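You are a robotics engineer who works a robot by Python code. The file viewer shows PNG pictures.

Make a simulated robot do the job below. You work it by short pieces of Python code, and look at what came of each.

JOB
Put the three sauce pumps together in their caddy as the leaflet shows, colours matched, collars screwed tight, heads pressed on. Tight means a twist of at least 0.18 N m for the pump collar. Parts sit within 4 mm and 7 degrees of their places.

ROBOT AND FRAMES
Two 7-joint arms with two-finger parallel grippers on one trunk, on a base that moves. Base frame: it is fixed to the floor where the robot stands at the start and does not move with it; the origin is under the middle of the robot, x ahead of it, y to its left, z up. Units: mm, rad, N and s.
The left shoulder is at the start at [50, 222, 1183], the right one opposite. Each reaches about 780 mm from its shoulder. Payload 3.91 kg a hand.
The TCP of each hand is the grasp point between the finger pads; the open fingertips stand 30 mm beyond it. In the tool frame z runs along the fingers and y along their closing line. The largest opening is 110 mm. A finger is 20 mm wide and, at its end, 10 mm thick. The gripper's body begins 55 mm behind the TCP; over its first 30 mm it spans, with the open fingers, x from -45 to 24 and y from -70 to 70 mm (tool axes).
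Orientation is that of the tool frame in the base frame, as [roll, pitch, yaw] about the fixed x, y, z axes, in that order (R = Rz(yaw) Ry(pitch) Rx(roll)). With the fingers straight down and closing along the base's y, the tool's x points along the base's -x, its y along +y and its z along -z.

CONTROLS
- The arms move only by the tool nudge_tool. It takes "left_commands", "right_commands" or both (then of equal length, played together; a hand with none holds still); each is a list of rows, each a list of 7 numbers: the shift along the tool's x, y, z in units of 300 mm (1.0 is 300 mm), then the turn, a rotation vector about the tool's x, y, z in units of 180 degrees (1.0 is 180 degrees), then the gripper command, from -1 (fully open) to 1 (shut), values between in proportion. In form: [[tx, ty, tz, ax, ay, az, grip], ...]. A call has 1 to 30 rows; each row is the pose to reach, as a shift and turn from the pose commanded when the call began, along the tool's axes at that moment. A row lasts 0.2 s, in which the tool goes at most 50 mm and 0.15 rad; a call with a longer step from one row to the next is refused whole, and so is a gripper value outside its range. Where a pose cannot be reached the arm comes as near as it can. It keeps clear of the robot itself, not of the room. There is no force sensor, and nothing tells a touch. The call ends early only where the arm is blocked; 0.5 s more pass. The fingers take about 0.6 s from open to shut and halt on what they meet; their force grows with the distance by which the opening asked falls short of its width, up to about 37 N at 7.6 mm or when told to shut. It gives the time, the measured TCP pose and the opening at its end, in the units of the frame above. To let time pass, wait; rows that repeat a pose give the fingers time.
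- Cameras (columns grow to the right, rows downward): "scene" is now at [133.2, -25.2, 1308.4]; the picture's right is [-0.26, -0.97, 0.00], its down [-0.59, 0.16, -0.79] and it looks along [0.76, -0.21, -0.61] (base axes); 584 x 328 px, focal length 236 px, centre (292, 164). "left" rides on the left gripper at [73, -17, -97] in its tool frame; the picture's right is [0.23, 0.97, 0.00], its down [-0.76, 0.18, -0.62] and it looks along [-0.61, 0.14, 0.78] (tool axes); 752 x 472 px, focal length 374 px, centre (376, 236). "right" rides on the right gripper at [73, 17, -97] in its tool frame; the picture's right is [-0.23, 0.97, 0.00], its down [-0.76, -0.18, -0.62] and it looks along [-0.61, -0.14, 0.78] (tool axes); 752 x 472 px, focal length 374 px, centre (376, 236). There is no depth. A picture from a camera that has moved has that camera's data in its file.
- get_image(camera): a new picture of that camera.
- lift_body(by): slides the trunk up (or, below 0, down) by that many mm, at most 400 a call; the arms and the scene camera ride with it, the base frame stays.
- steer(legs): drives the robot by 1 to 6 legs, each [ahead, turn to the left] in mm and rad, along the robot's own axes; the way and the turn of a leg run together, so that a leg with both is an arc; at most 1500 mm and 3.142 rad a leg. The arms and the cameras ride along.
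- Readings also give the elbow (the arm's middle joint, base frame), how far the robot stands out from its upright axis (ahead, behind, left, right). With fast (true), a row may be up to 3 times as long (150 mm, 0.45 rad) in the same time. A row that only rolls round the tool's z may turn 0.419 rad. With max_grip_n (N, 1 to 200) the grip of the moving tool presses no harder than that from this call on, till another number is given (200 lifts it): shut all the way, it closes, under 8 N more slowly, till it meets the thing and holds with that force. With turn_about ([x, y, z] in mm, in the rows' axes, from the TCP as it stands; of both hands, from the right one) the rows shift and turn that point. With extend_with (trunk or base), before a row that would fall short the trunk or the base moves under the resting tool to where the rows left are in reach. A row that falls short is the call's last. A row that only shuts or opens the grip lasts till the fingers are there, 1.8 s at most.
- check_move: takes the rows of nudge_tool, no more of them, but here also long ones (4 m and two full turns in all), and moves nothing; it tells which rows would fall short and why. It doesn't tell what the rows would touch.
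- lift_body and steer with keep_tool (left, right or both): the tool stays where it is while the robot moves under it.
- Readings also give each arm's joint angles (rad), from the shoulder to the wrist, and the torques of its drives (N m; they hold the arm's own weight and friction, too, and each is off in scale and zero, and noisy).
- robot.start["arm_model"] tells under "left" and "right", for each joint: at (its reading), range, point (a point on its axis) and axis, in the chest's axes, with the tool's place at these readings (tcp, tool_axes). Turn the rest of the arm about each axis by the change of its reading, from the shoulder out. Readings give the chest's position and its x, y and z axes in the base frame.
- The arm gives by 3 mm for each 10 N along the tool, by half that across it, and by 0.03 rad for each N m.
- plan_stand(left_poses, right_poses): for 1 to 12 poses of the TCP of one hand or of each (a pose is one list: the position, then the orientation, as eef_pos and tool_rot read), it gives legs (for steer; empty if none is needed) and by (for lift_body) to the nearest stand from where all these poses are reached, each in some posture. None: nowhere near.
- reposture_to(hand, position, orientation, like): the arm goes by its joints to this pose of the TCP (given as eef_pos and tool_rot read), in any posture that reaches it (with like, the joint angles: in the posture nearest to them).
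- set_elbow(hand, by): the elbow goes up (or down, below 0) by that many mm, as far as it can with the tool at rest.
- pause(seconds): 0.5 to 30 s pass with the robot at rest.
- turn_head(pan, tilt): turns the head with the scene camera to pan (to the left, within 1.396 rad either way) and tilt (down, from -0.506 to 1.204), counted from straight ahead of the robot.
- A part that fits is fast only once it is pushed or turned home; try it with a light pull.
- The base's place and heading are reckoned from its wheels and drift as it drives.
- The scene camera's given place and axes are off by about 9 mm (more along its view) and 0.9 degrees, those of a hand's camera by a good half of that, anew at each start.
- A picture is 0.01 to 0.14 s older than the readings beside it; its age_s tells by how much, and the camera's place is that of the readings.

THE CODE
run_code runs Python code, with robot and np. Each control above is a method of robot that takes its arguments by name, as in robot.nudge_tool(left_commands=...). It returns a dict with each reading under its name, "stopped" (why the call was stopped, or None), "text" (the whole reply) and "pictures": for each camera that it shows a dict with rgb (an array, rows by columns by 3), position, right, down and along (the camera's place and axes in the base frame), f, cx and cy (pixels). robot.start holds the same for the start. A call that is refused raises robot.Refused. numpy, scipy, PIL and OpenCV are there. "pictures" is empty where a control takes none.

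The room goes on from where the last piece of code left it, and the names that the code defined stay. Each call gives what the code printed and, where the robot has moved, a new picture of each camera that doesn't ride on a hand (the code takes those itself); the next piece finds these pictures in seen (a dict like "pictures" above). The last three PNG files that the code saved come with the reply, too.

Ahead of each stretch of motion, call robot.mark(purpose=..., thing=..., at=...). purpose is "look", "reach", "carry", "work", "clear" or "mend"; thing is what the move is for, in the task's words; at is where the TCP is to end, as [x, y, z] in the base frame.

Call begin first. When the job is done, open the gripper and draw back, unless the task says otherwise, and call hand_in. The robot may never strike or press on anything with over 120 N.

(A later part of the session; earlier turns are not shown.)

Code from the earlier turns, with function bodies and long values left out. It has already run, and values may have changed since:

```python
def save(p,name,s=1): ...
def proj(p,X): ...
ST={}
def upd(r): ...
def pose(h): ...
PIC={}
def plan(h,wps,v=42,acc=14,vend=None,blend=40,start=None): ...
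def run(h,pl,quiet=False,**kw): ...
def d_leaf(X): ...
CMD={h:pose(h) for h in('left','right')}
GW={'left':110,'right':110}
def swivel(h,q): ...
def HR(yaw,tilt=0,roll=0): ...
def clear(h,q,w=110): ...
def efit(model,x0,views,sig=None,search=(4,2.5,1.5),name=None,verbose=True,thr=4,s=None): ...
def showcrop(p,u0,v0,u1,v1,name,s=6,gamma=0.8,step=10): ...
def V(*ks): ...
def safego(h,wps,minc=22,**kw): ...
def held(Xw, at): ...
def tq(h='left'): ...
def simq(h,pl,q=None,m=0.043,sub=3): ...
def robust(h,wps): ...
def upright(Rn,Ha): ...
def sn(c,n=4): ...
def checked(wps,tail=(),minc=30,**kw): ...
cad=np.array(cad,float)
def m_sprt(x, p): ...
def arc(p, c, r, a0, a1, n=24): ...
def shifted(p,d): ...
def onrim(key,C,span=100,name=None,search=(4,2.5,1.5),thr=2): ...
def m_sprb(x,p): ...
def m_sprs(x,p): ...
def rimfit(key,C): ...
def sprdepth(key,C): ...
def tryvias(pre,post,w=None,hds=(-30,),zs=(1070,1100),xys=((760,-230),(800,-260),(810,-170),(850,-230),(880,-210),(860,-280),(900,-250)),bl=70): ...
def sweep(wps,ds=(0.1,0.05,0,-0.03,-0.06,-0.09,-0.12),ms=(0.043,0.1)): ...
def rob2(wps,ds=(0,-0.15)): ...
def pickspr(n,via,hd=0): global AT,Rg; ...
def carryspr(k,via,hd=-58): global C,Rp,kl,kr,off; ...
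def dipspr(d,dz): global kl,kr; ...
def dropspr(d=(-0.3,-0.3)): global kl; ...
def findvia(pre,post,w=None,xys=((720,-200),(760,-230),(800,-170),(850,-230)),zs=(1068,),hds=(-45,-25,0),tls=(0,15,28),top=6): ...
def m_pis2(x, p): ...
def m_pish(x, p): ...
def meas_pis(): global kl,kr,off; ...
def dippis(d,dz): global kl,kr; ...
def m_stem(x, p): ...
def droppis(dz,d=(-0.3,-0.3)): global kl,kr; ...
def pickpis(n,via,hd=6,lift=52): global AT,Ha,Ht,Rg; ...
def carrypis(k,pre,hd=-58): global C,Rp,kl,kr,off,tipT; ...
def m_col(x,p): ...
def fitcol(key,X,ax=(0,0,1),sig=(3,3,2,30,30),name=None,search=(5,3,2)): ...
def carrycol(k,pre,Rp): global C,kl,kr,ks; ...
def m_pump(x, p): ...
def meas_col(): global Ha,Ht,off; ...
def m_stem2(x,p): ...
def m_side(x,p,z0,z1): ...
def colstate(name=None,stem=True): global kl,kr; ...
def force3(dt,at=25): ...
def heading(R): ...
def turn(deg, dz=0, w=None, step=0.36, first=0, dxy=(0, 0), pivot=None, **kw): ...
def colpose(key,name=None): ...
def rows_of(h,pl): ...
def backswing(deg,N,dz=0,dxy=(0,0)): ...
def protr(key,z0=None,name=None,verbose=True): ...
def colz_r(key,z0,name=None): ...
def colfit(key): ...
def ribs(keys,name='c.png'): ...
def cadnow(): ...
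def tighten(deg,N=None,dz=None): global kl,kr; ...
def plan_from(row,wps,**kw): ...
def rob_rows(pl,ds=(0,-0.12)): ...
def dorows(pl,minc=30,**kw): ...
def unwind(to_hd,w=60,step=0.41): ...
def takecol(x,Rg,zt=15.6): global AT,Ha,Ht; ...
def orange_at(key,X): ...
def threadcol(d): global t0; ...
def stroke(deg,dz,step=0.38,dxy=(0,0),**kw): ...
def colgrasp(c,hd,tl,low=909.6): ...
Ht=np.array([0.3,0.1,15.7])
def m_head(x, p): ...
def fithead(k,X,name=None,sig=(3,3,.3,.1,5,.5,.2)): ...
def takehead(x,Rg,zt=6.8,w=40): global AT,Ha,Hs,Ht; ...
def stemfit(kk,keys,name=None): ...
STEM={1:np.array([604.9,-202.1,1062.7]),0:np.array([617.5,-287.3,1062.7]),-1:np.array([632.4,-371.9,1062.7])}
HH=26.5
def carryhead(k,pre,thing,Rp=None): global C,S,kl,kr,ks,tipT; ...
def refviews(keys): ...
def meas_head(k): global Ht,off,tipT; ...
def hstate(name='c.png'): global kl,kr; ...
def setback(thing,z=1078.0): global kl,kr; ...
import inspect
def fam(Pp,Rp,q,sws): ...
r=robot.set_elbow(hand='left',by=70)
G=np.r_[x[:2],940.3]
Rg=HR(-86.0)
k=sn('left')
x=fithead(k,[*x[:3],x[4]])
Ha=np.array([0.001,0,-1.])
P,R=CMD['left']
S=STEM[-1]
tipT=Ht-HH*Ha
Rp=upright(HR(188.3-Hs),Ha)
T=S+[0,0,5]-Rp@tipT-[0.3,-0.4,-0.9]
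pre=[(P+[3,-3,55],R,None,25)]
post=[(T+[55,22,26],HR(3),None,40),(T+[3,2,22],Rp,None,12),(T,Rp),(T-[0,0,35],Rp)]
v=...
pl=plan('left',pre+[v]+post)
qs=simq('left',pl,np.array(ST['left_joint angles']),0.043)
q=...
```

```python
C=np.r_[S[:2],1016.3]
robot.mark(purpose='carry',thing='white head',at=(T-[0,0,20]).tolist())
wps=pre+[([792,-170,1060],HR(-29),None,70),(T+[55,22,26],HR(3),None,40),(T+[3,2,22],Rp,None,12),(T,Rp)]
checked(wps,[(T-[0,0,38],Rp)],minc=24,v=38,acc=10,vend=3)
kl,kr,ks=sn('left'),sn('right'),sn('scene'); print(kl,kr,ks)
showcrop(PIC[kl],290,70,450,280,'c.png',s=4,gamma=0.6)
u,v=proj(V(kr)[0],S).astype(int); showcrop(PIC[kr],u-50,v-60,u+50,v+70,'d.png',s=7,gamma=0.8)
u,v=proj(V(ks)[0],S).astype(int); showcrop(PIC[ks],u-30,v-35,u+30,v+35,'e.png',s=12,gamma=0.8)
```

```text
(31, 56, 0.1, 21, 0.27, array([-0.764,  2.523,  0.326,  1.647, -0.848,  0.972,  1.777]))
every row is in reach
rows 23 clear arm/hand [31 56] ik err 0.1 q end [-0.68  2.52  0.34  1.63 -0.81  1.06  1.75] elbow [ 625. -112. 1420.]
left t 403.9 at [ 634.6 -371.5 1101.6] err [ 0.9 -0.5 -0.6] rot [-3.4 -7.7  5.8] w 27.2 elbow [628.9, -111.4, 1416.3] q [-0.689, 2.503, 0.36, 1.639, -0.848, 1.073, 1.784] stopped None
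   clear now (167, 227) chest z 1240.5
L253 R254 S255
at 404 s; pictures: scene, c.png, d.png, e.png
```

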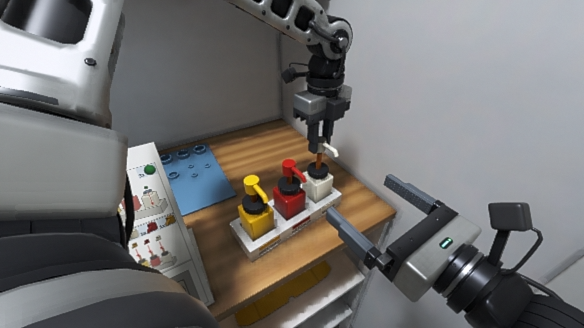

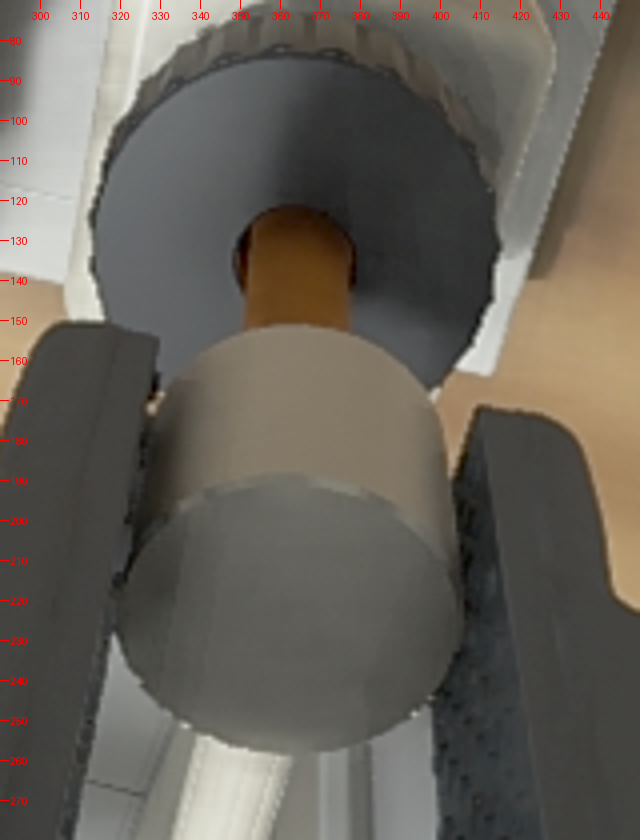

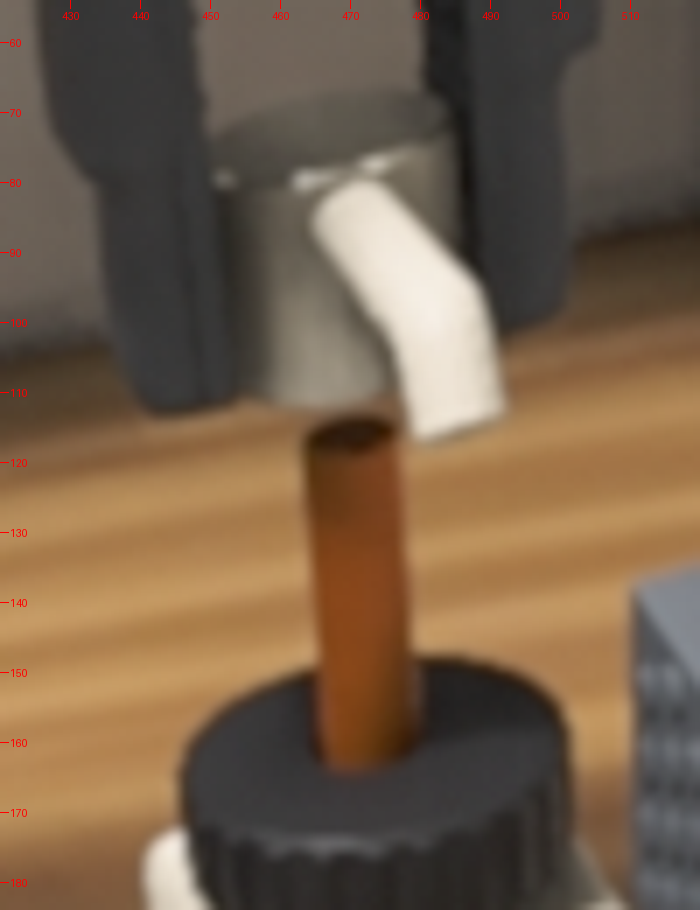

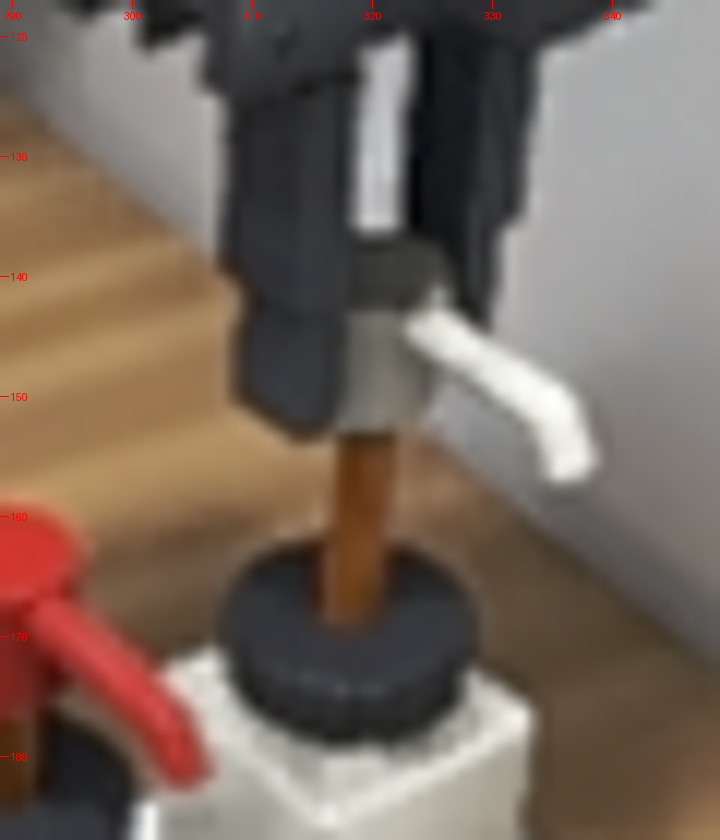

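```python
meas_head(-1)
```

```text
fit [ 633.25 -371.88 1094.71   13.88  189.      5.75    4.39] sd [0.13 0.07 0.18 0.03 0.13 0.2  0.03] n [51] med px 0.13
in hand [-1.453  0.116  6.883] spout 188.9987944250889
fit [ 632.25 -371.87 1020.27] sd [0.12 0.07 0.38] n [65] med px 0.58
fit [ 0.22 -0.04  5.88] sd [0.08 0.17 0.04] n [23] med px 0.17
tip - collar [ 1.2 -0.1] tip height 4.739601672720298 | stem - collar, sideways 0.14 dir [ 0.34 -0.94]
fit [ 632.55 -372.17 1062.12    5.7 ] sd [0.34 0.07 0.2  0.06] n [52, 52] med px 0.17
fit [ 631.86 -371.05 1019.85] sd [0.36 0.15 0.21] n [56, 59] med px 0.53
stem - collar by the cameras at rest [ 0.69 -1.12] sideways 1.29
tip - stem top [0.89 0.3  4.74]
at 404 s; pictures: a.png, b.png
```

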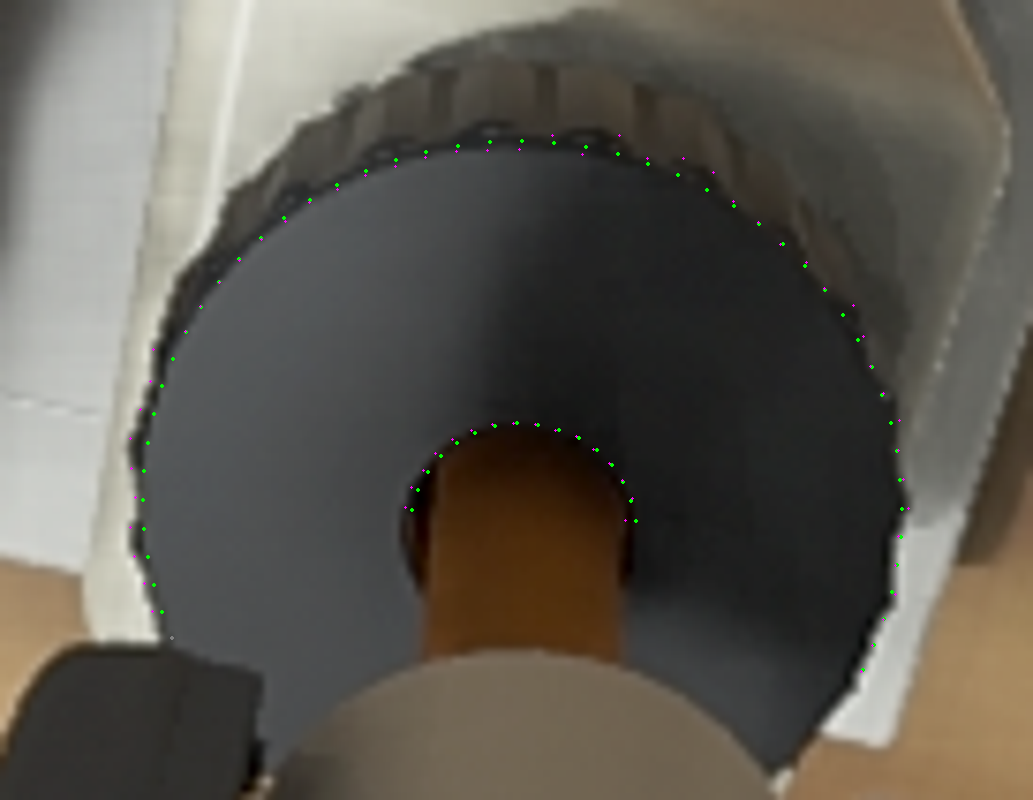

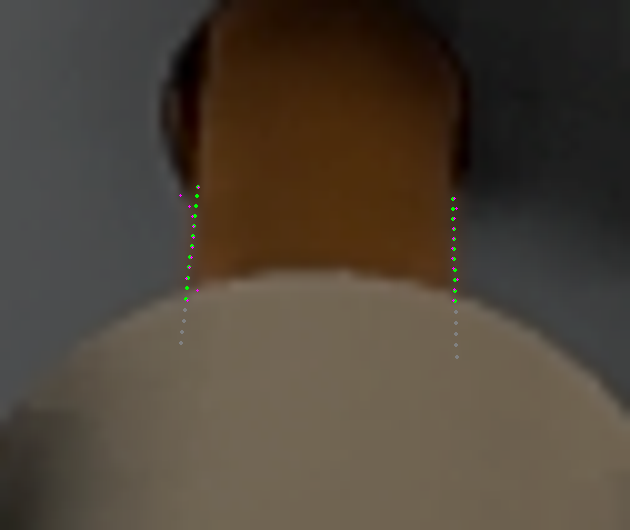

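```python
t0=tq(); P,R=CMD['left']; w=GW['left']; d=np.array([-0.8,-0.35,0])
robot.mark(purpose='carry',thing='white head',at=(P+d+[0,0,-12.5]).tolist())
run('left',[(P+d+[0,0,-z],R,w) for z in (1.5,3.5,6,9,12.5)]); hstate('a.png')
```

```text
left t 405.4 at [ 632.8 -371.6 1089.3] err [-0.1 -0.2 -0.4] rot [-4.4 -7.8  5.8] w 27.2 elbow [647.1, -106.8, 1393.0] q [-0.768, 2.409, 0.492, 1.648, -0.991, 1.129, 1.868] stopped None
L256 R257 cmd z 1089.7 err [-0.1 -0.2 -0.4] head bottom 1056.6 slip [ 0.71 -0.15 -0.95] spout 189.0 force [0.2 0.3 1.9]
at 405 s; pictures: scene, a.png
```

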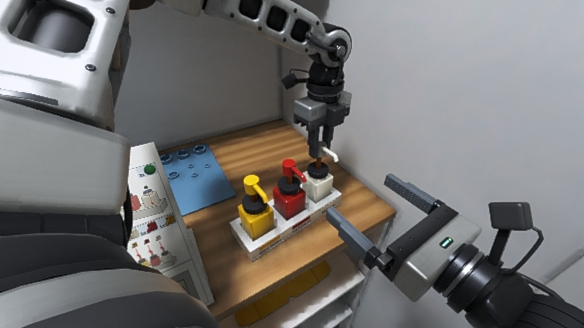

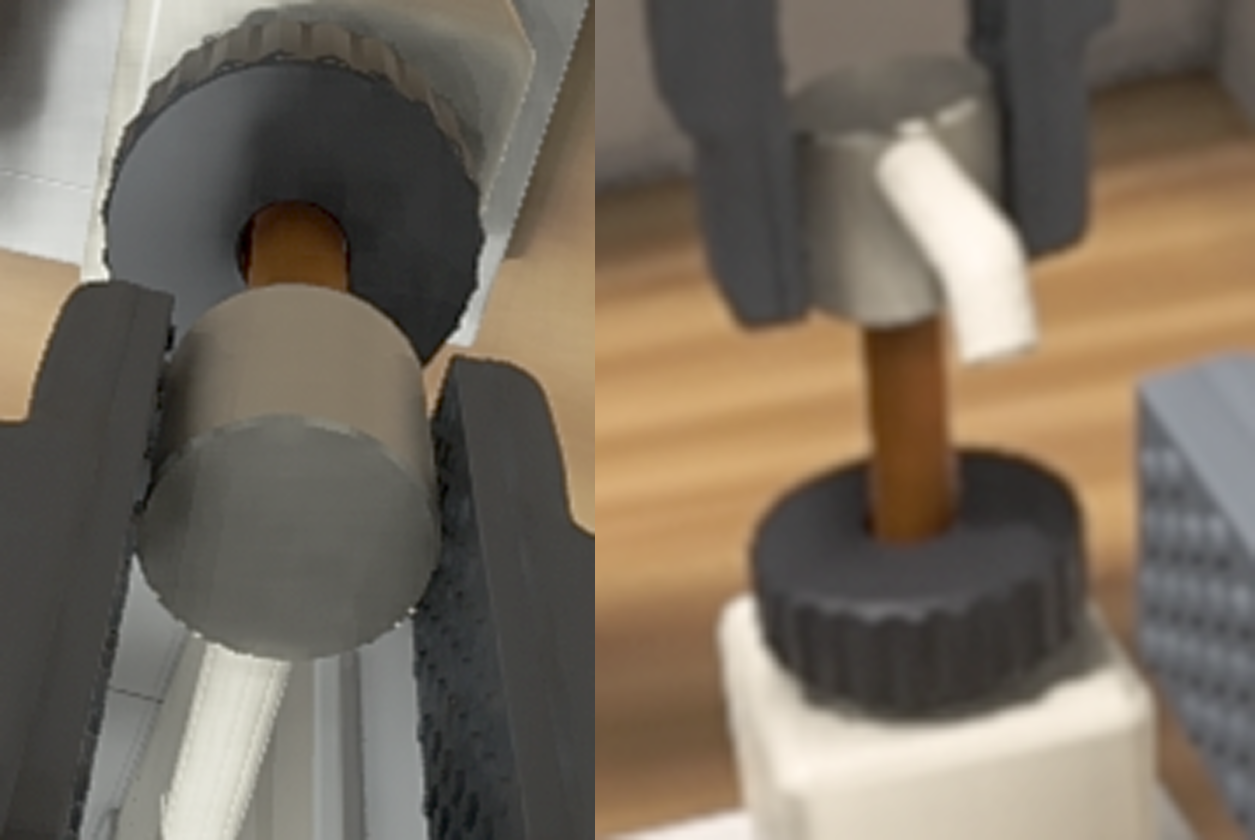

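```python
P,R=CMD['left']; w=GW['left']
robot.mark(purpose='work',thing='white head',at=[float(P[0]),float(P[1]),1078.0])
run('left',[(np.r_[P[:2],z],R,w) for z in (1086,1082,1078,1074,1070.5,1067.5)],max_grip_n=40); hstate('a.png'); print(clear('left',ST['left_joint angles'],28),colz_r(kr,1020))
```

```text
left t 406.9 at [ 633.3 -373.9 1077.7] err [ 0.4 -2.5 10.2] rot [-11.  -10.9   2.8] w 27.0 elbow [648.3, -108.8, 1389.0] q [-0.798, 2.416, 0.483, 1.646, -1.002, 1.091, 1.871] stopped None
L258 R259 cmd z 1067.5 err [ 0.4 -2.5 10.2] head bottom 1045.2 slip [ 0.63 -0.14 -1.1 ] spout 188.8 force [ 0.6  3.6 23.7]
(149, 227, array([ 646., -109., 1388.])) [   0.45 1019.7 ]
at 407 s; pictures: scene, a.png
```

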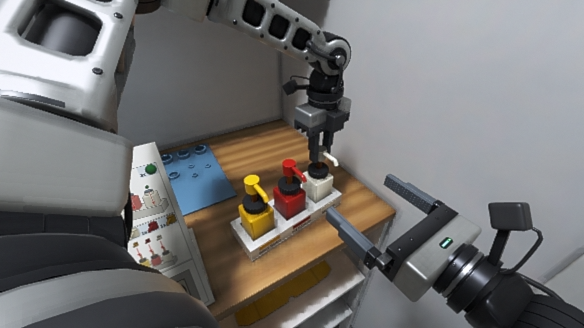

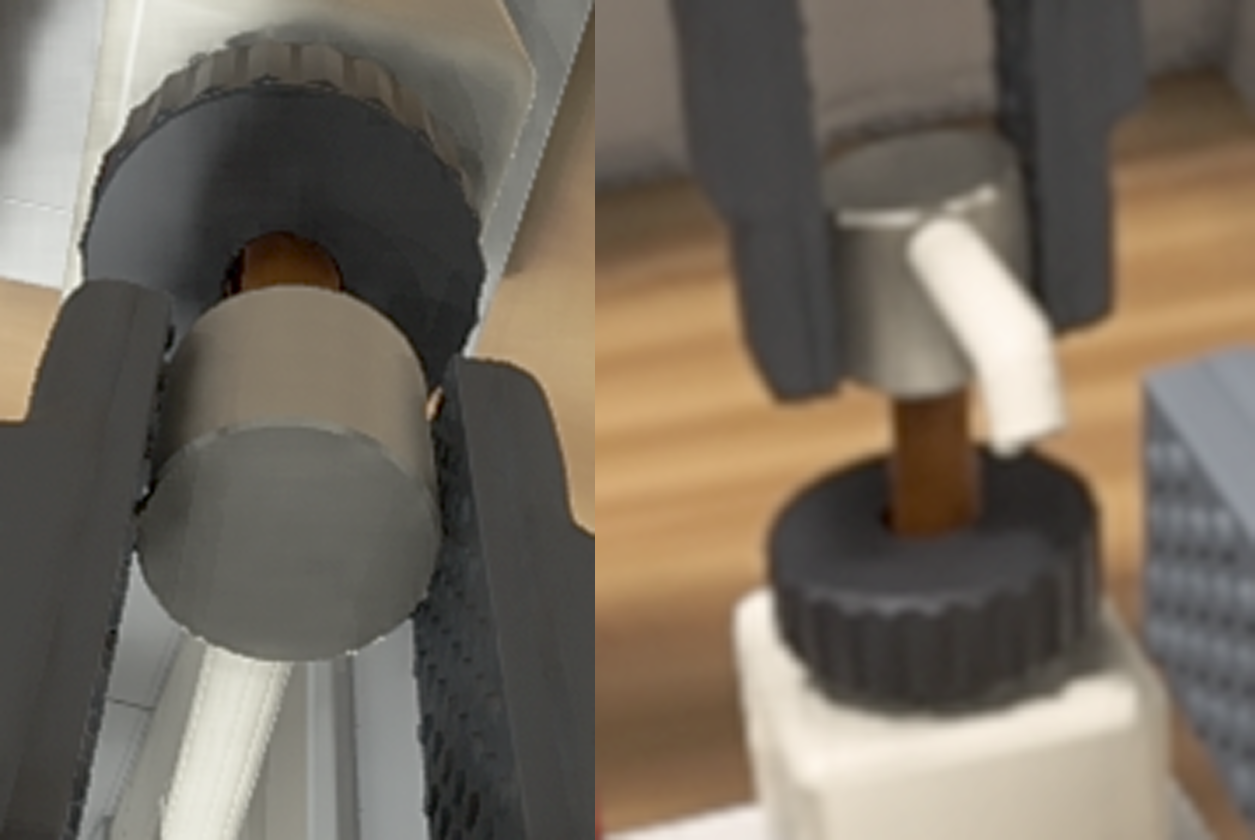

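```python
P,R=CMD['left']; w=GW['left']
robot.mark(purpose='work',thing='white head',at=[float(P[0]),float(P[1]),1089.0])
run('left',[(np.r_[P[:2],z],R,w) for z in (1073,1080,1086,1090,1092.5)]); hstate('a.png'); print('collar',colz_r(kr,1022),clear('left',ST['left_joint angles'],28))
```

```text
left t 408.4 at [ 633.1 -373.1 1091.2] err [ 0.2 -1.7 -1.3] rot [-4.2 -8.8  6.8] w 27.1 elbow [645.4, -108.7, 1395.5] q [-0.759, 2.414, 0.482, 1.648, -0.981, 1.127, 1.862] stopped None
L260 R261 cmd z 1092.5 err [ 0.2 -1.7 -1.3] head bottom 1058.6 slip [ 0.57 -0.17 -1.01] spout 189.1 force [ 0.1  0.7 -0.8]
collar [   0.65 1023.08] (151, 227, array([ 646., -105., 1393.]))
at 408 s; pictures: scene, a.png
```

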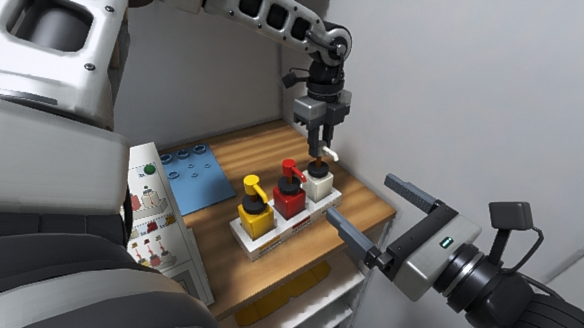

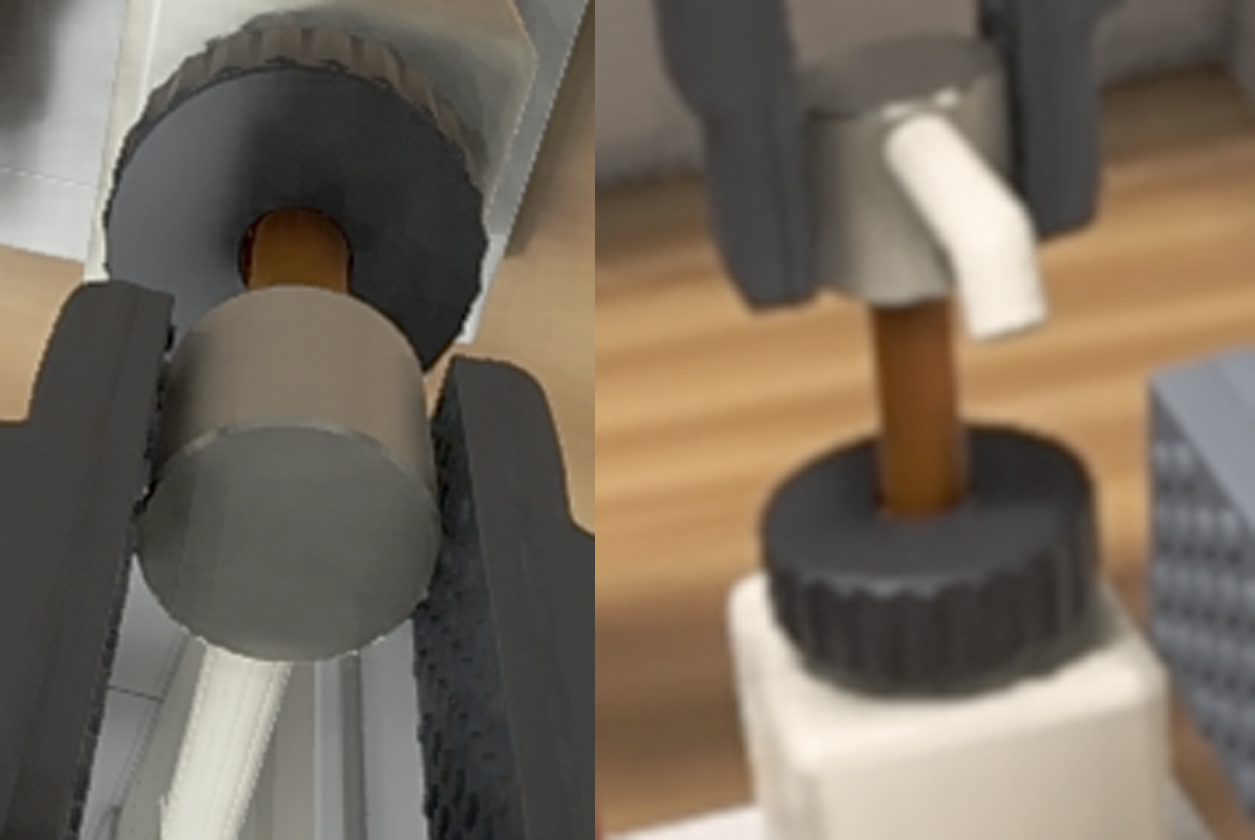

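```python
setback('white head',z=1078.3)
```

```text
left t 409.4 at [ 633.7 -371.7 1077.9] err [ 0.8 -0.3 -0.4] rot [-4.2 -8.8  6.8] w 27.1 elbow [648.7, -109.0, 1388.4] q [-0.785, 2.417, 0.473, 1.651, -0.991, 1.094, 1.866] stopped None
force [0.6 0.1 1.1]
fit [ 633.62 -371.81 1072.3    13.81  188.79    5.78    4.3 ] sd [0.15 0.07 0.22 0.02 0.09 0.1  0.03] n [63] med px 0.17
head top [ 633.625 -371.805 1072.297] spout 188.78860726175662 collar [   0.29 1020.03]
at 410 s; pictures: scene, a.png, right.png
```

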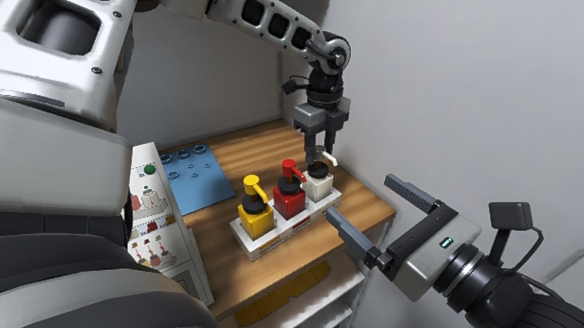

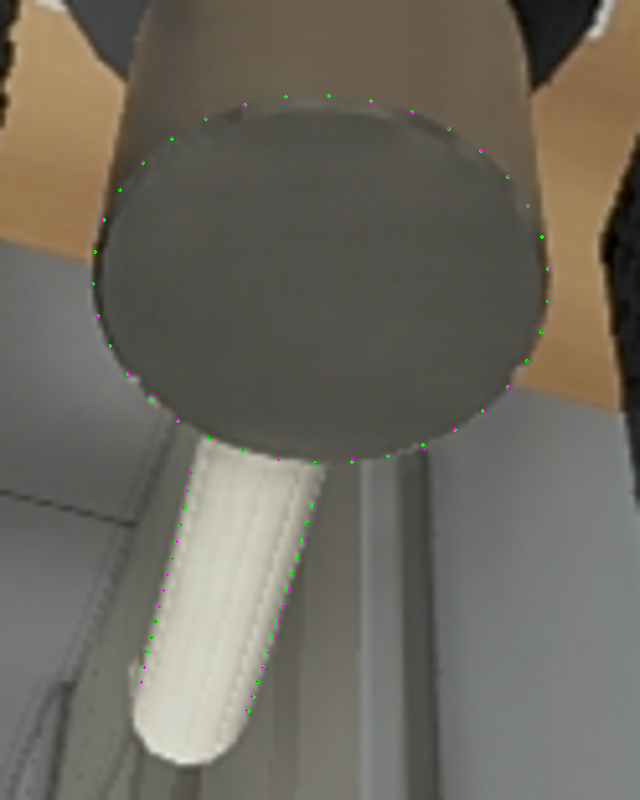

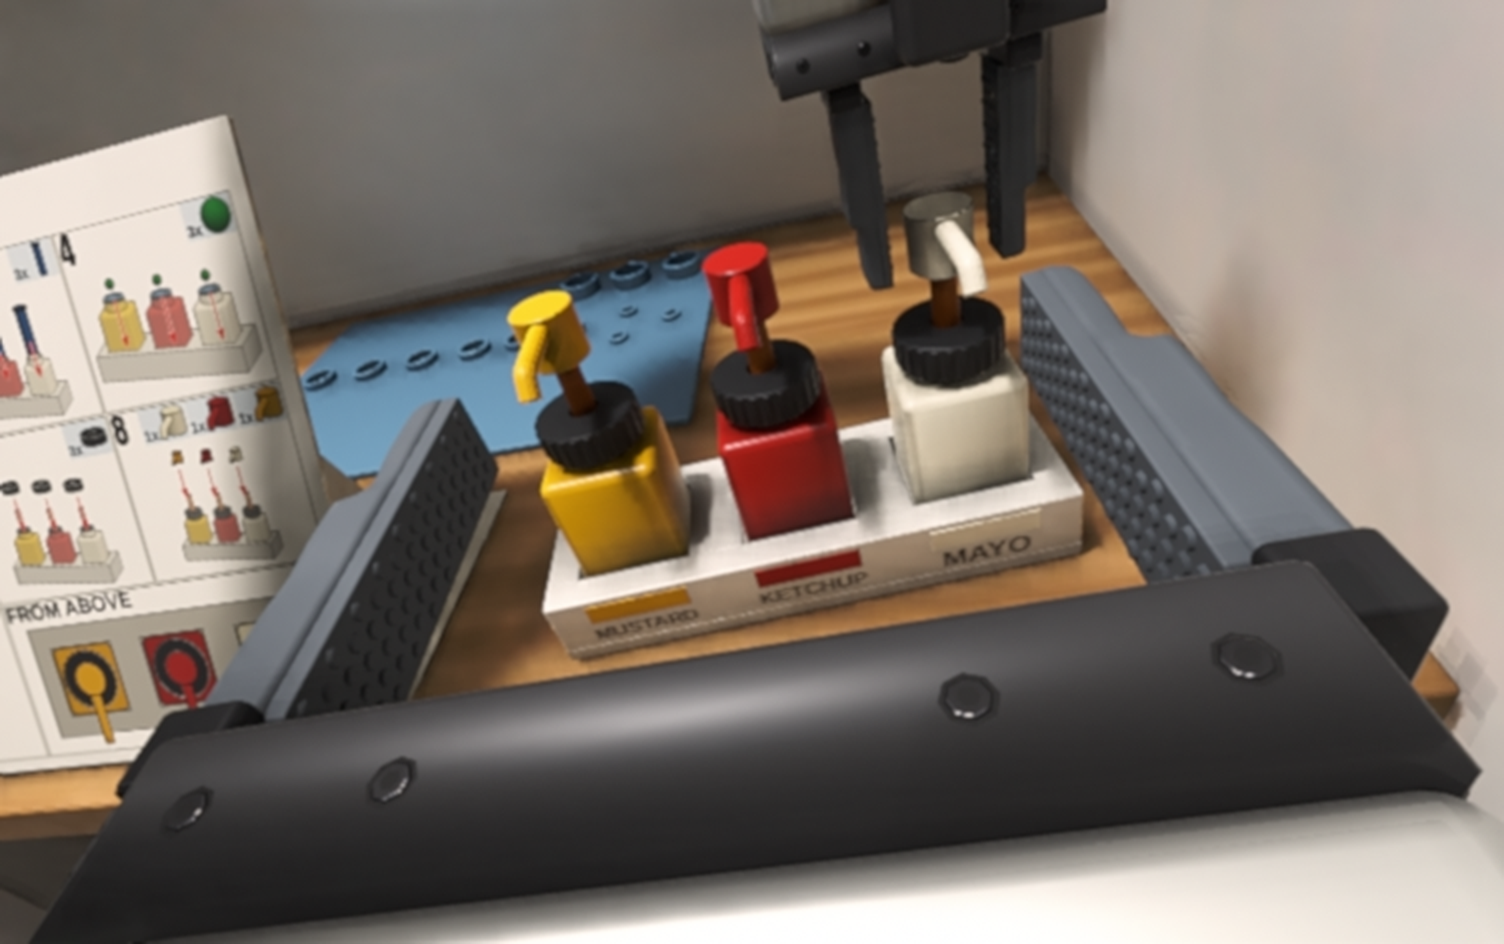

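```python
P,R=CMD['left']
for E in ([640,-300,1200],[650,-290,1220],[660,-300,1230],[640,-320,1220],[680,-290,1200]):
    wps=[(P+[0,0,50],R,50,20),(np.array(E,float),R,110)]
    print(E,robust('left',wps))
```

```text
[640, -300, 1200] (141, 165, 0.1, 7, 0.12, array([-0.351,  2.257,  0.424,  1.77 , -0.946,  1.439,  1.823]))
[650, -290, 1220] (141, 156, 0.1, 8, 0.11, array([-0.298,  2.238,  0.417,  1.739, -0.94 ,  1.508,  1.788]))
[660, -300, 1230] (141, 167, 0.1, 8, 0.1, array([-0.337,  2.266,  0.441,  1.657, -0.924,  1.53 ,  1.744]))
[640, -320, 1220] (141, 187, 0.1, 7, 0.1, array([-0.406,  2.324,  0.48 ,  1.662, -0.897,  1.473,  1.792]))
[680, -290, 1200] (138, 155, 0.1, 8, 0.1, array([-0.337,  2.199,  0.38 ,  1.687, -0.989,  1.483,  1.716]))
at 410 s; pictures: none, as the robot has not moved
```

```python
E=np.array([650,-300,1225.])
robot.mark(purpose='clear',thing='white head',at=E.tolist())
checked([(P+[0,0,50],R,50,20),(E,R,110)],max_grip_n=200)
kl,kr,ks=sn('left'),sn('right'),sn('scene'); print(kl,kr,ks)
save(PIC[kl],'left.png',2); save(PIC[kr],'right.png',2)
```

```text
(141, 167, 0.1, 8, 0.1, array([-0.334,  2.269,  0.442,  1.695, -0.922,  1.509,  1.776]))
every row is in reach
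rows 8 clear arm/hand [150 167] ik err 0.1 q end [-0.33  2.27  0.44  1.7  -0.92  1.51  1.78] elbow [ 646.  -11. 1421.]
left t 412.0 at [ 649.3 -300.8 1224.1] err [-0.7 -0.8 -0.9] rot [ 0.6 -7.   5.8] w 110.0 elbow [658.7, -11.9, 1407.2] q [-0.379, 2.217, 0.532, 1.707, -0.984, 1.553, 1.827] stopped None
   clear now (151, 166) chest z 1241.7
L264 R265 S266
at 412 s; pictures: scene, left.png, right.png
```

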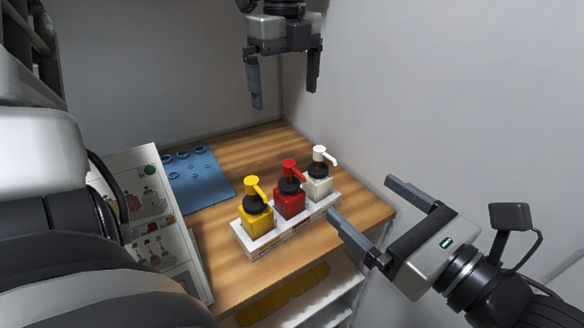

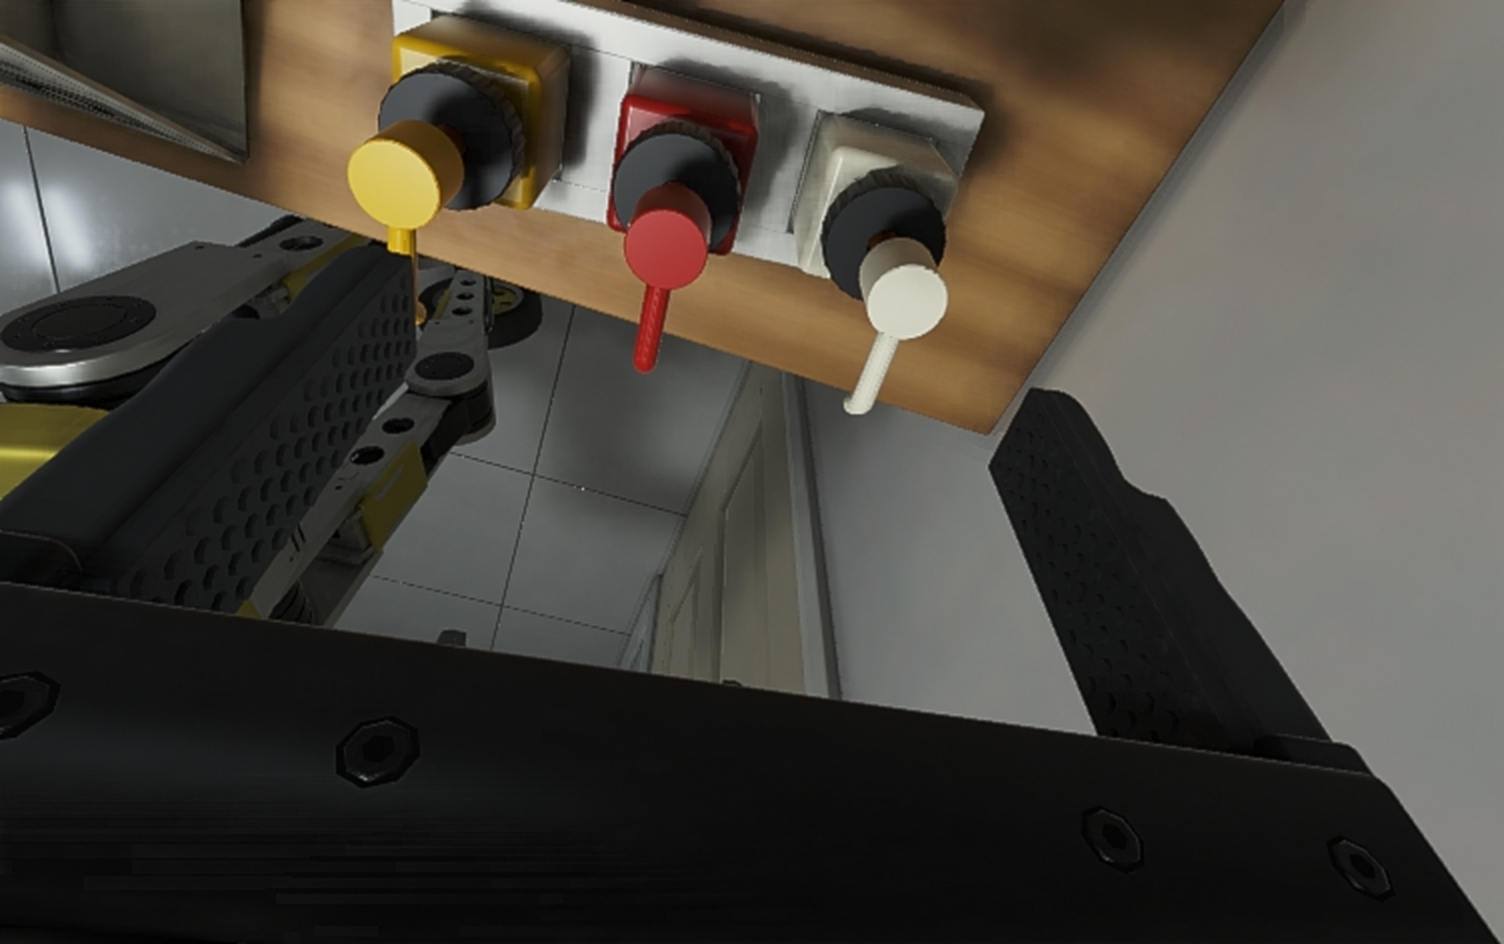

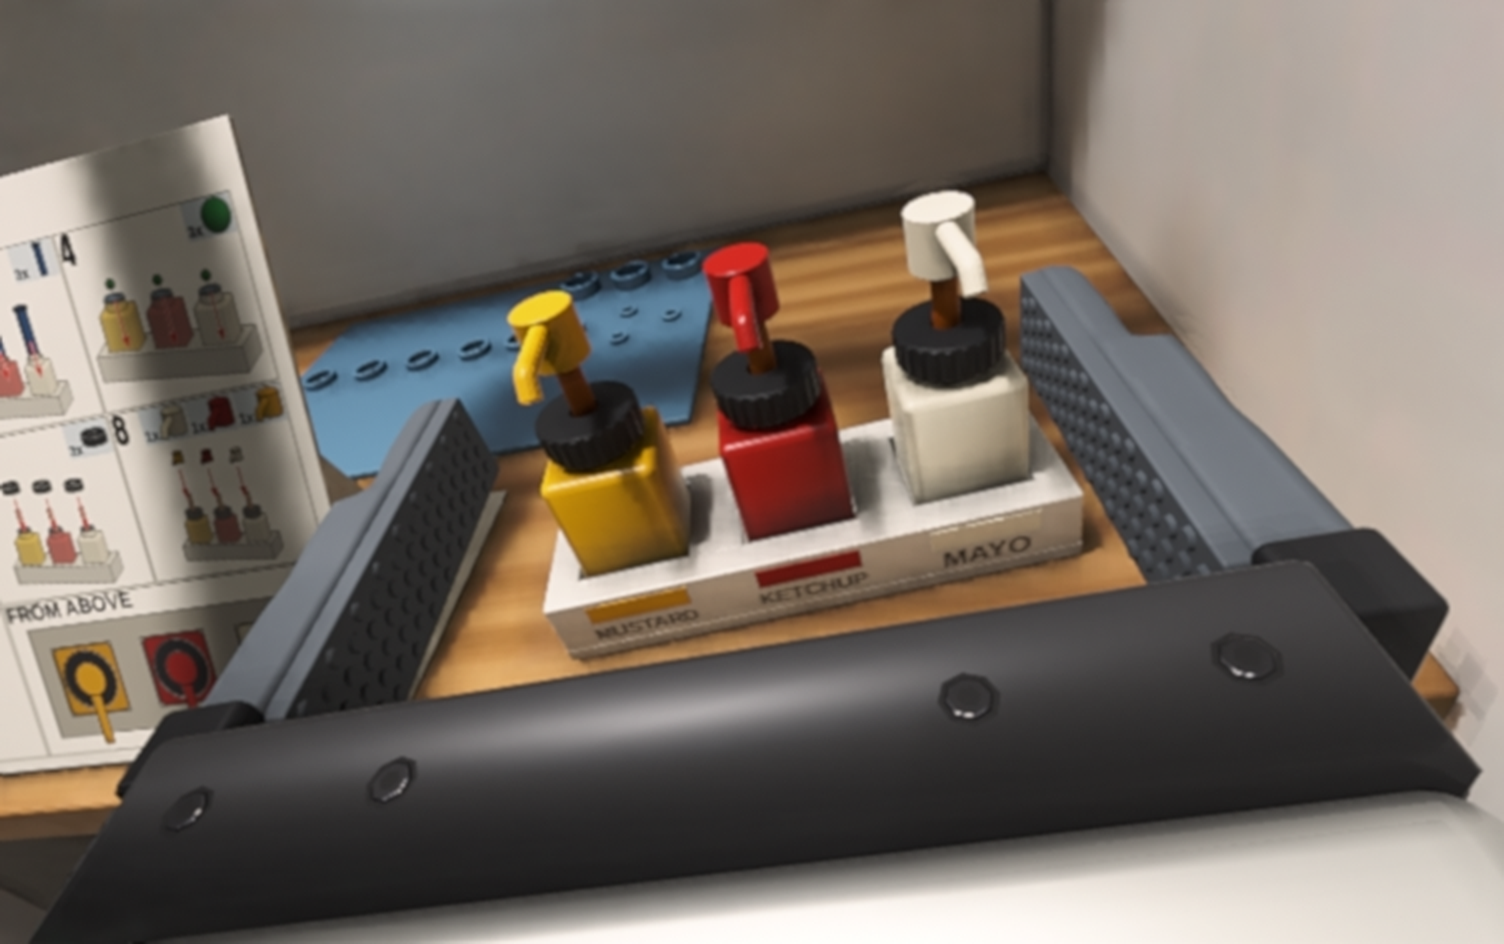

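```python
print('caddy',cad)
for kk,nm in ((1,'yellow'),(0,'red'),(-1,'white')):
    y=efit(m_head,[*STEM[kk][:2],1073,13.8,188.5,5.8,4.2],V(kl),[3,3,1,.05,5,.2,.2],search=(5,3,2),thr=2,verbose=False,name={1:'a.png',0:'b.png',-1:'c.png'}[kk])
    C=np.r_[STEM[kk][:2],1016.3]; S=STEM[kk]
    print(nm,y.round(1),'collar',colz_r(kr,1020))
# spout tips in the fixed right camera over time
for k_ in ('R247','R254','R259',kr):
    im=PIC[k_]['rgb'].astype(float); out=[]
    for (u0,v0,u1,v1),f in (((250,185,275,205),lambda a:(a[...,0]>170)&(a[...,1]>130)&(a[...,2]<110)),((362,160,381,177),lambda a:(a[...,0]>150)&(a[...,1]<60))):
        m=f(im[v0:v1,u0:u1]); vv,uu=np.nonzero(m); out.append((round(uu.mean()+u0,2),round(vv.mean()+v0,2),len(uu)))
    print(k_,out)
```

```text
caddy [ 618.235 -286.653  941.166    9.547  131.843   46.092   85.952   29.127]
yellow [ 604.  -202.8 1071.8   13.7  188.7    5.8    4.2] collar [   0.22 1019.47]
red [ 617.3 -288.6 1072.4   13.8  188.3    5.8    4.2] collar [   0.37 1020.15]
white [ 632.6 -371.9 1073.4   13.8  189.     5.8    4.1] collar [   0.48 1020.15]
R247 [(np.float64(262.07), np.float64(192.12), 124), (np.float64(371.32), np.float64(166.57), 102)]
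R254 [(np.float64(261.43), np.float64(191.87), 108), (np.float64(370.69), np.float64(165.97), 90)]
R259 [(np.float64(264.49), np.float64(192.11), 108), (np.float64(373.37), np.float64(166.59), 99)]
R265 [(np.float64(261.81), np.float64(192.48), 141), (np.float64(371.07), np.float64(166.77), 99)]
at 412 s; pictures: a.png, b.png, c.png
```

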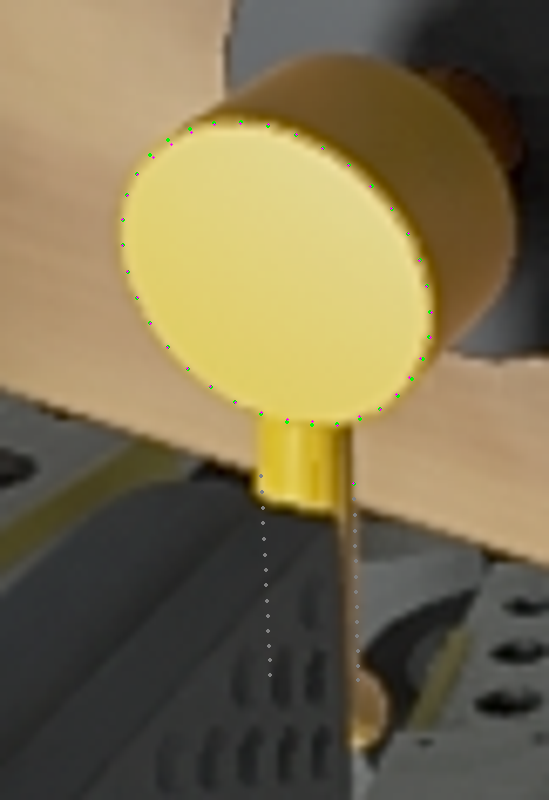

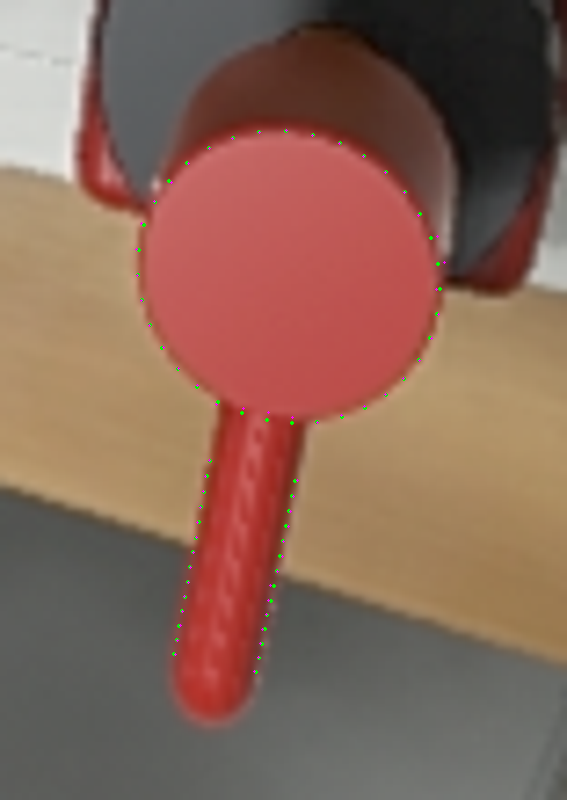

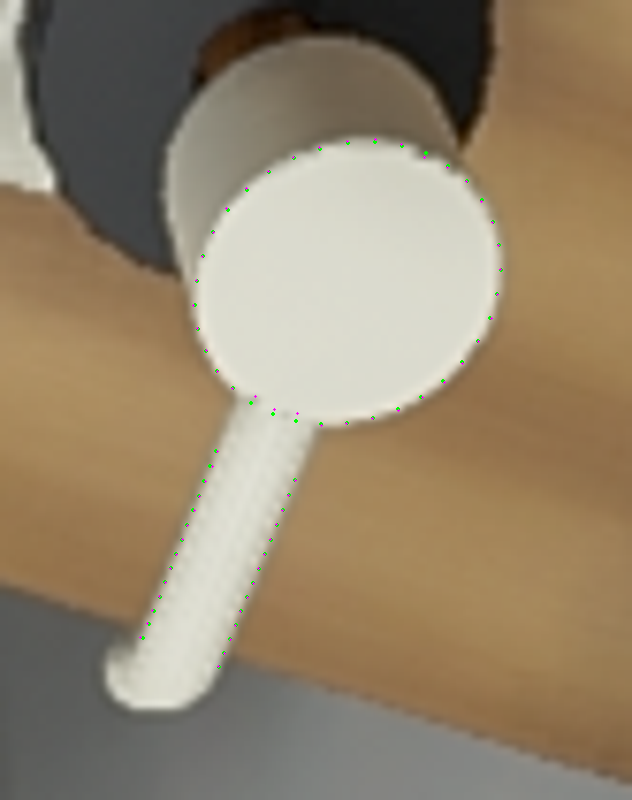

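Request:
hand_in()

```text
Handed in.
```

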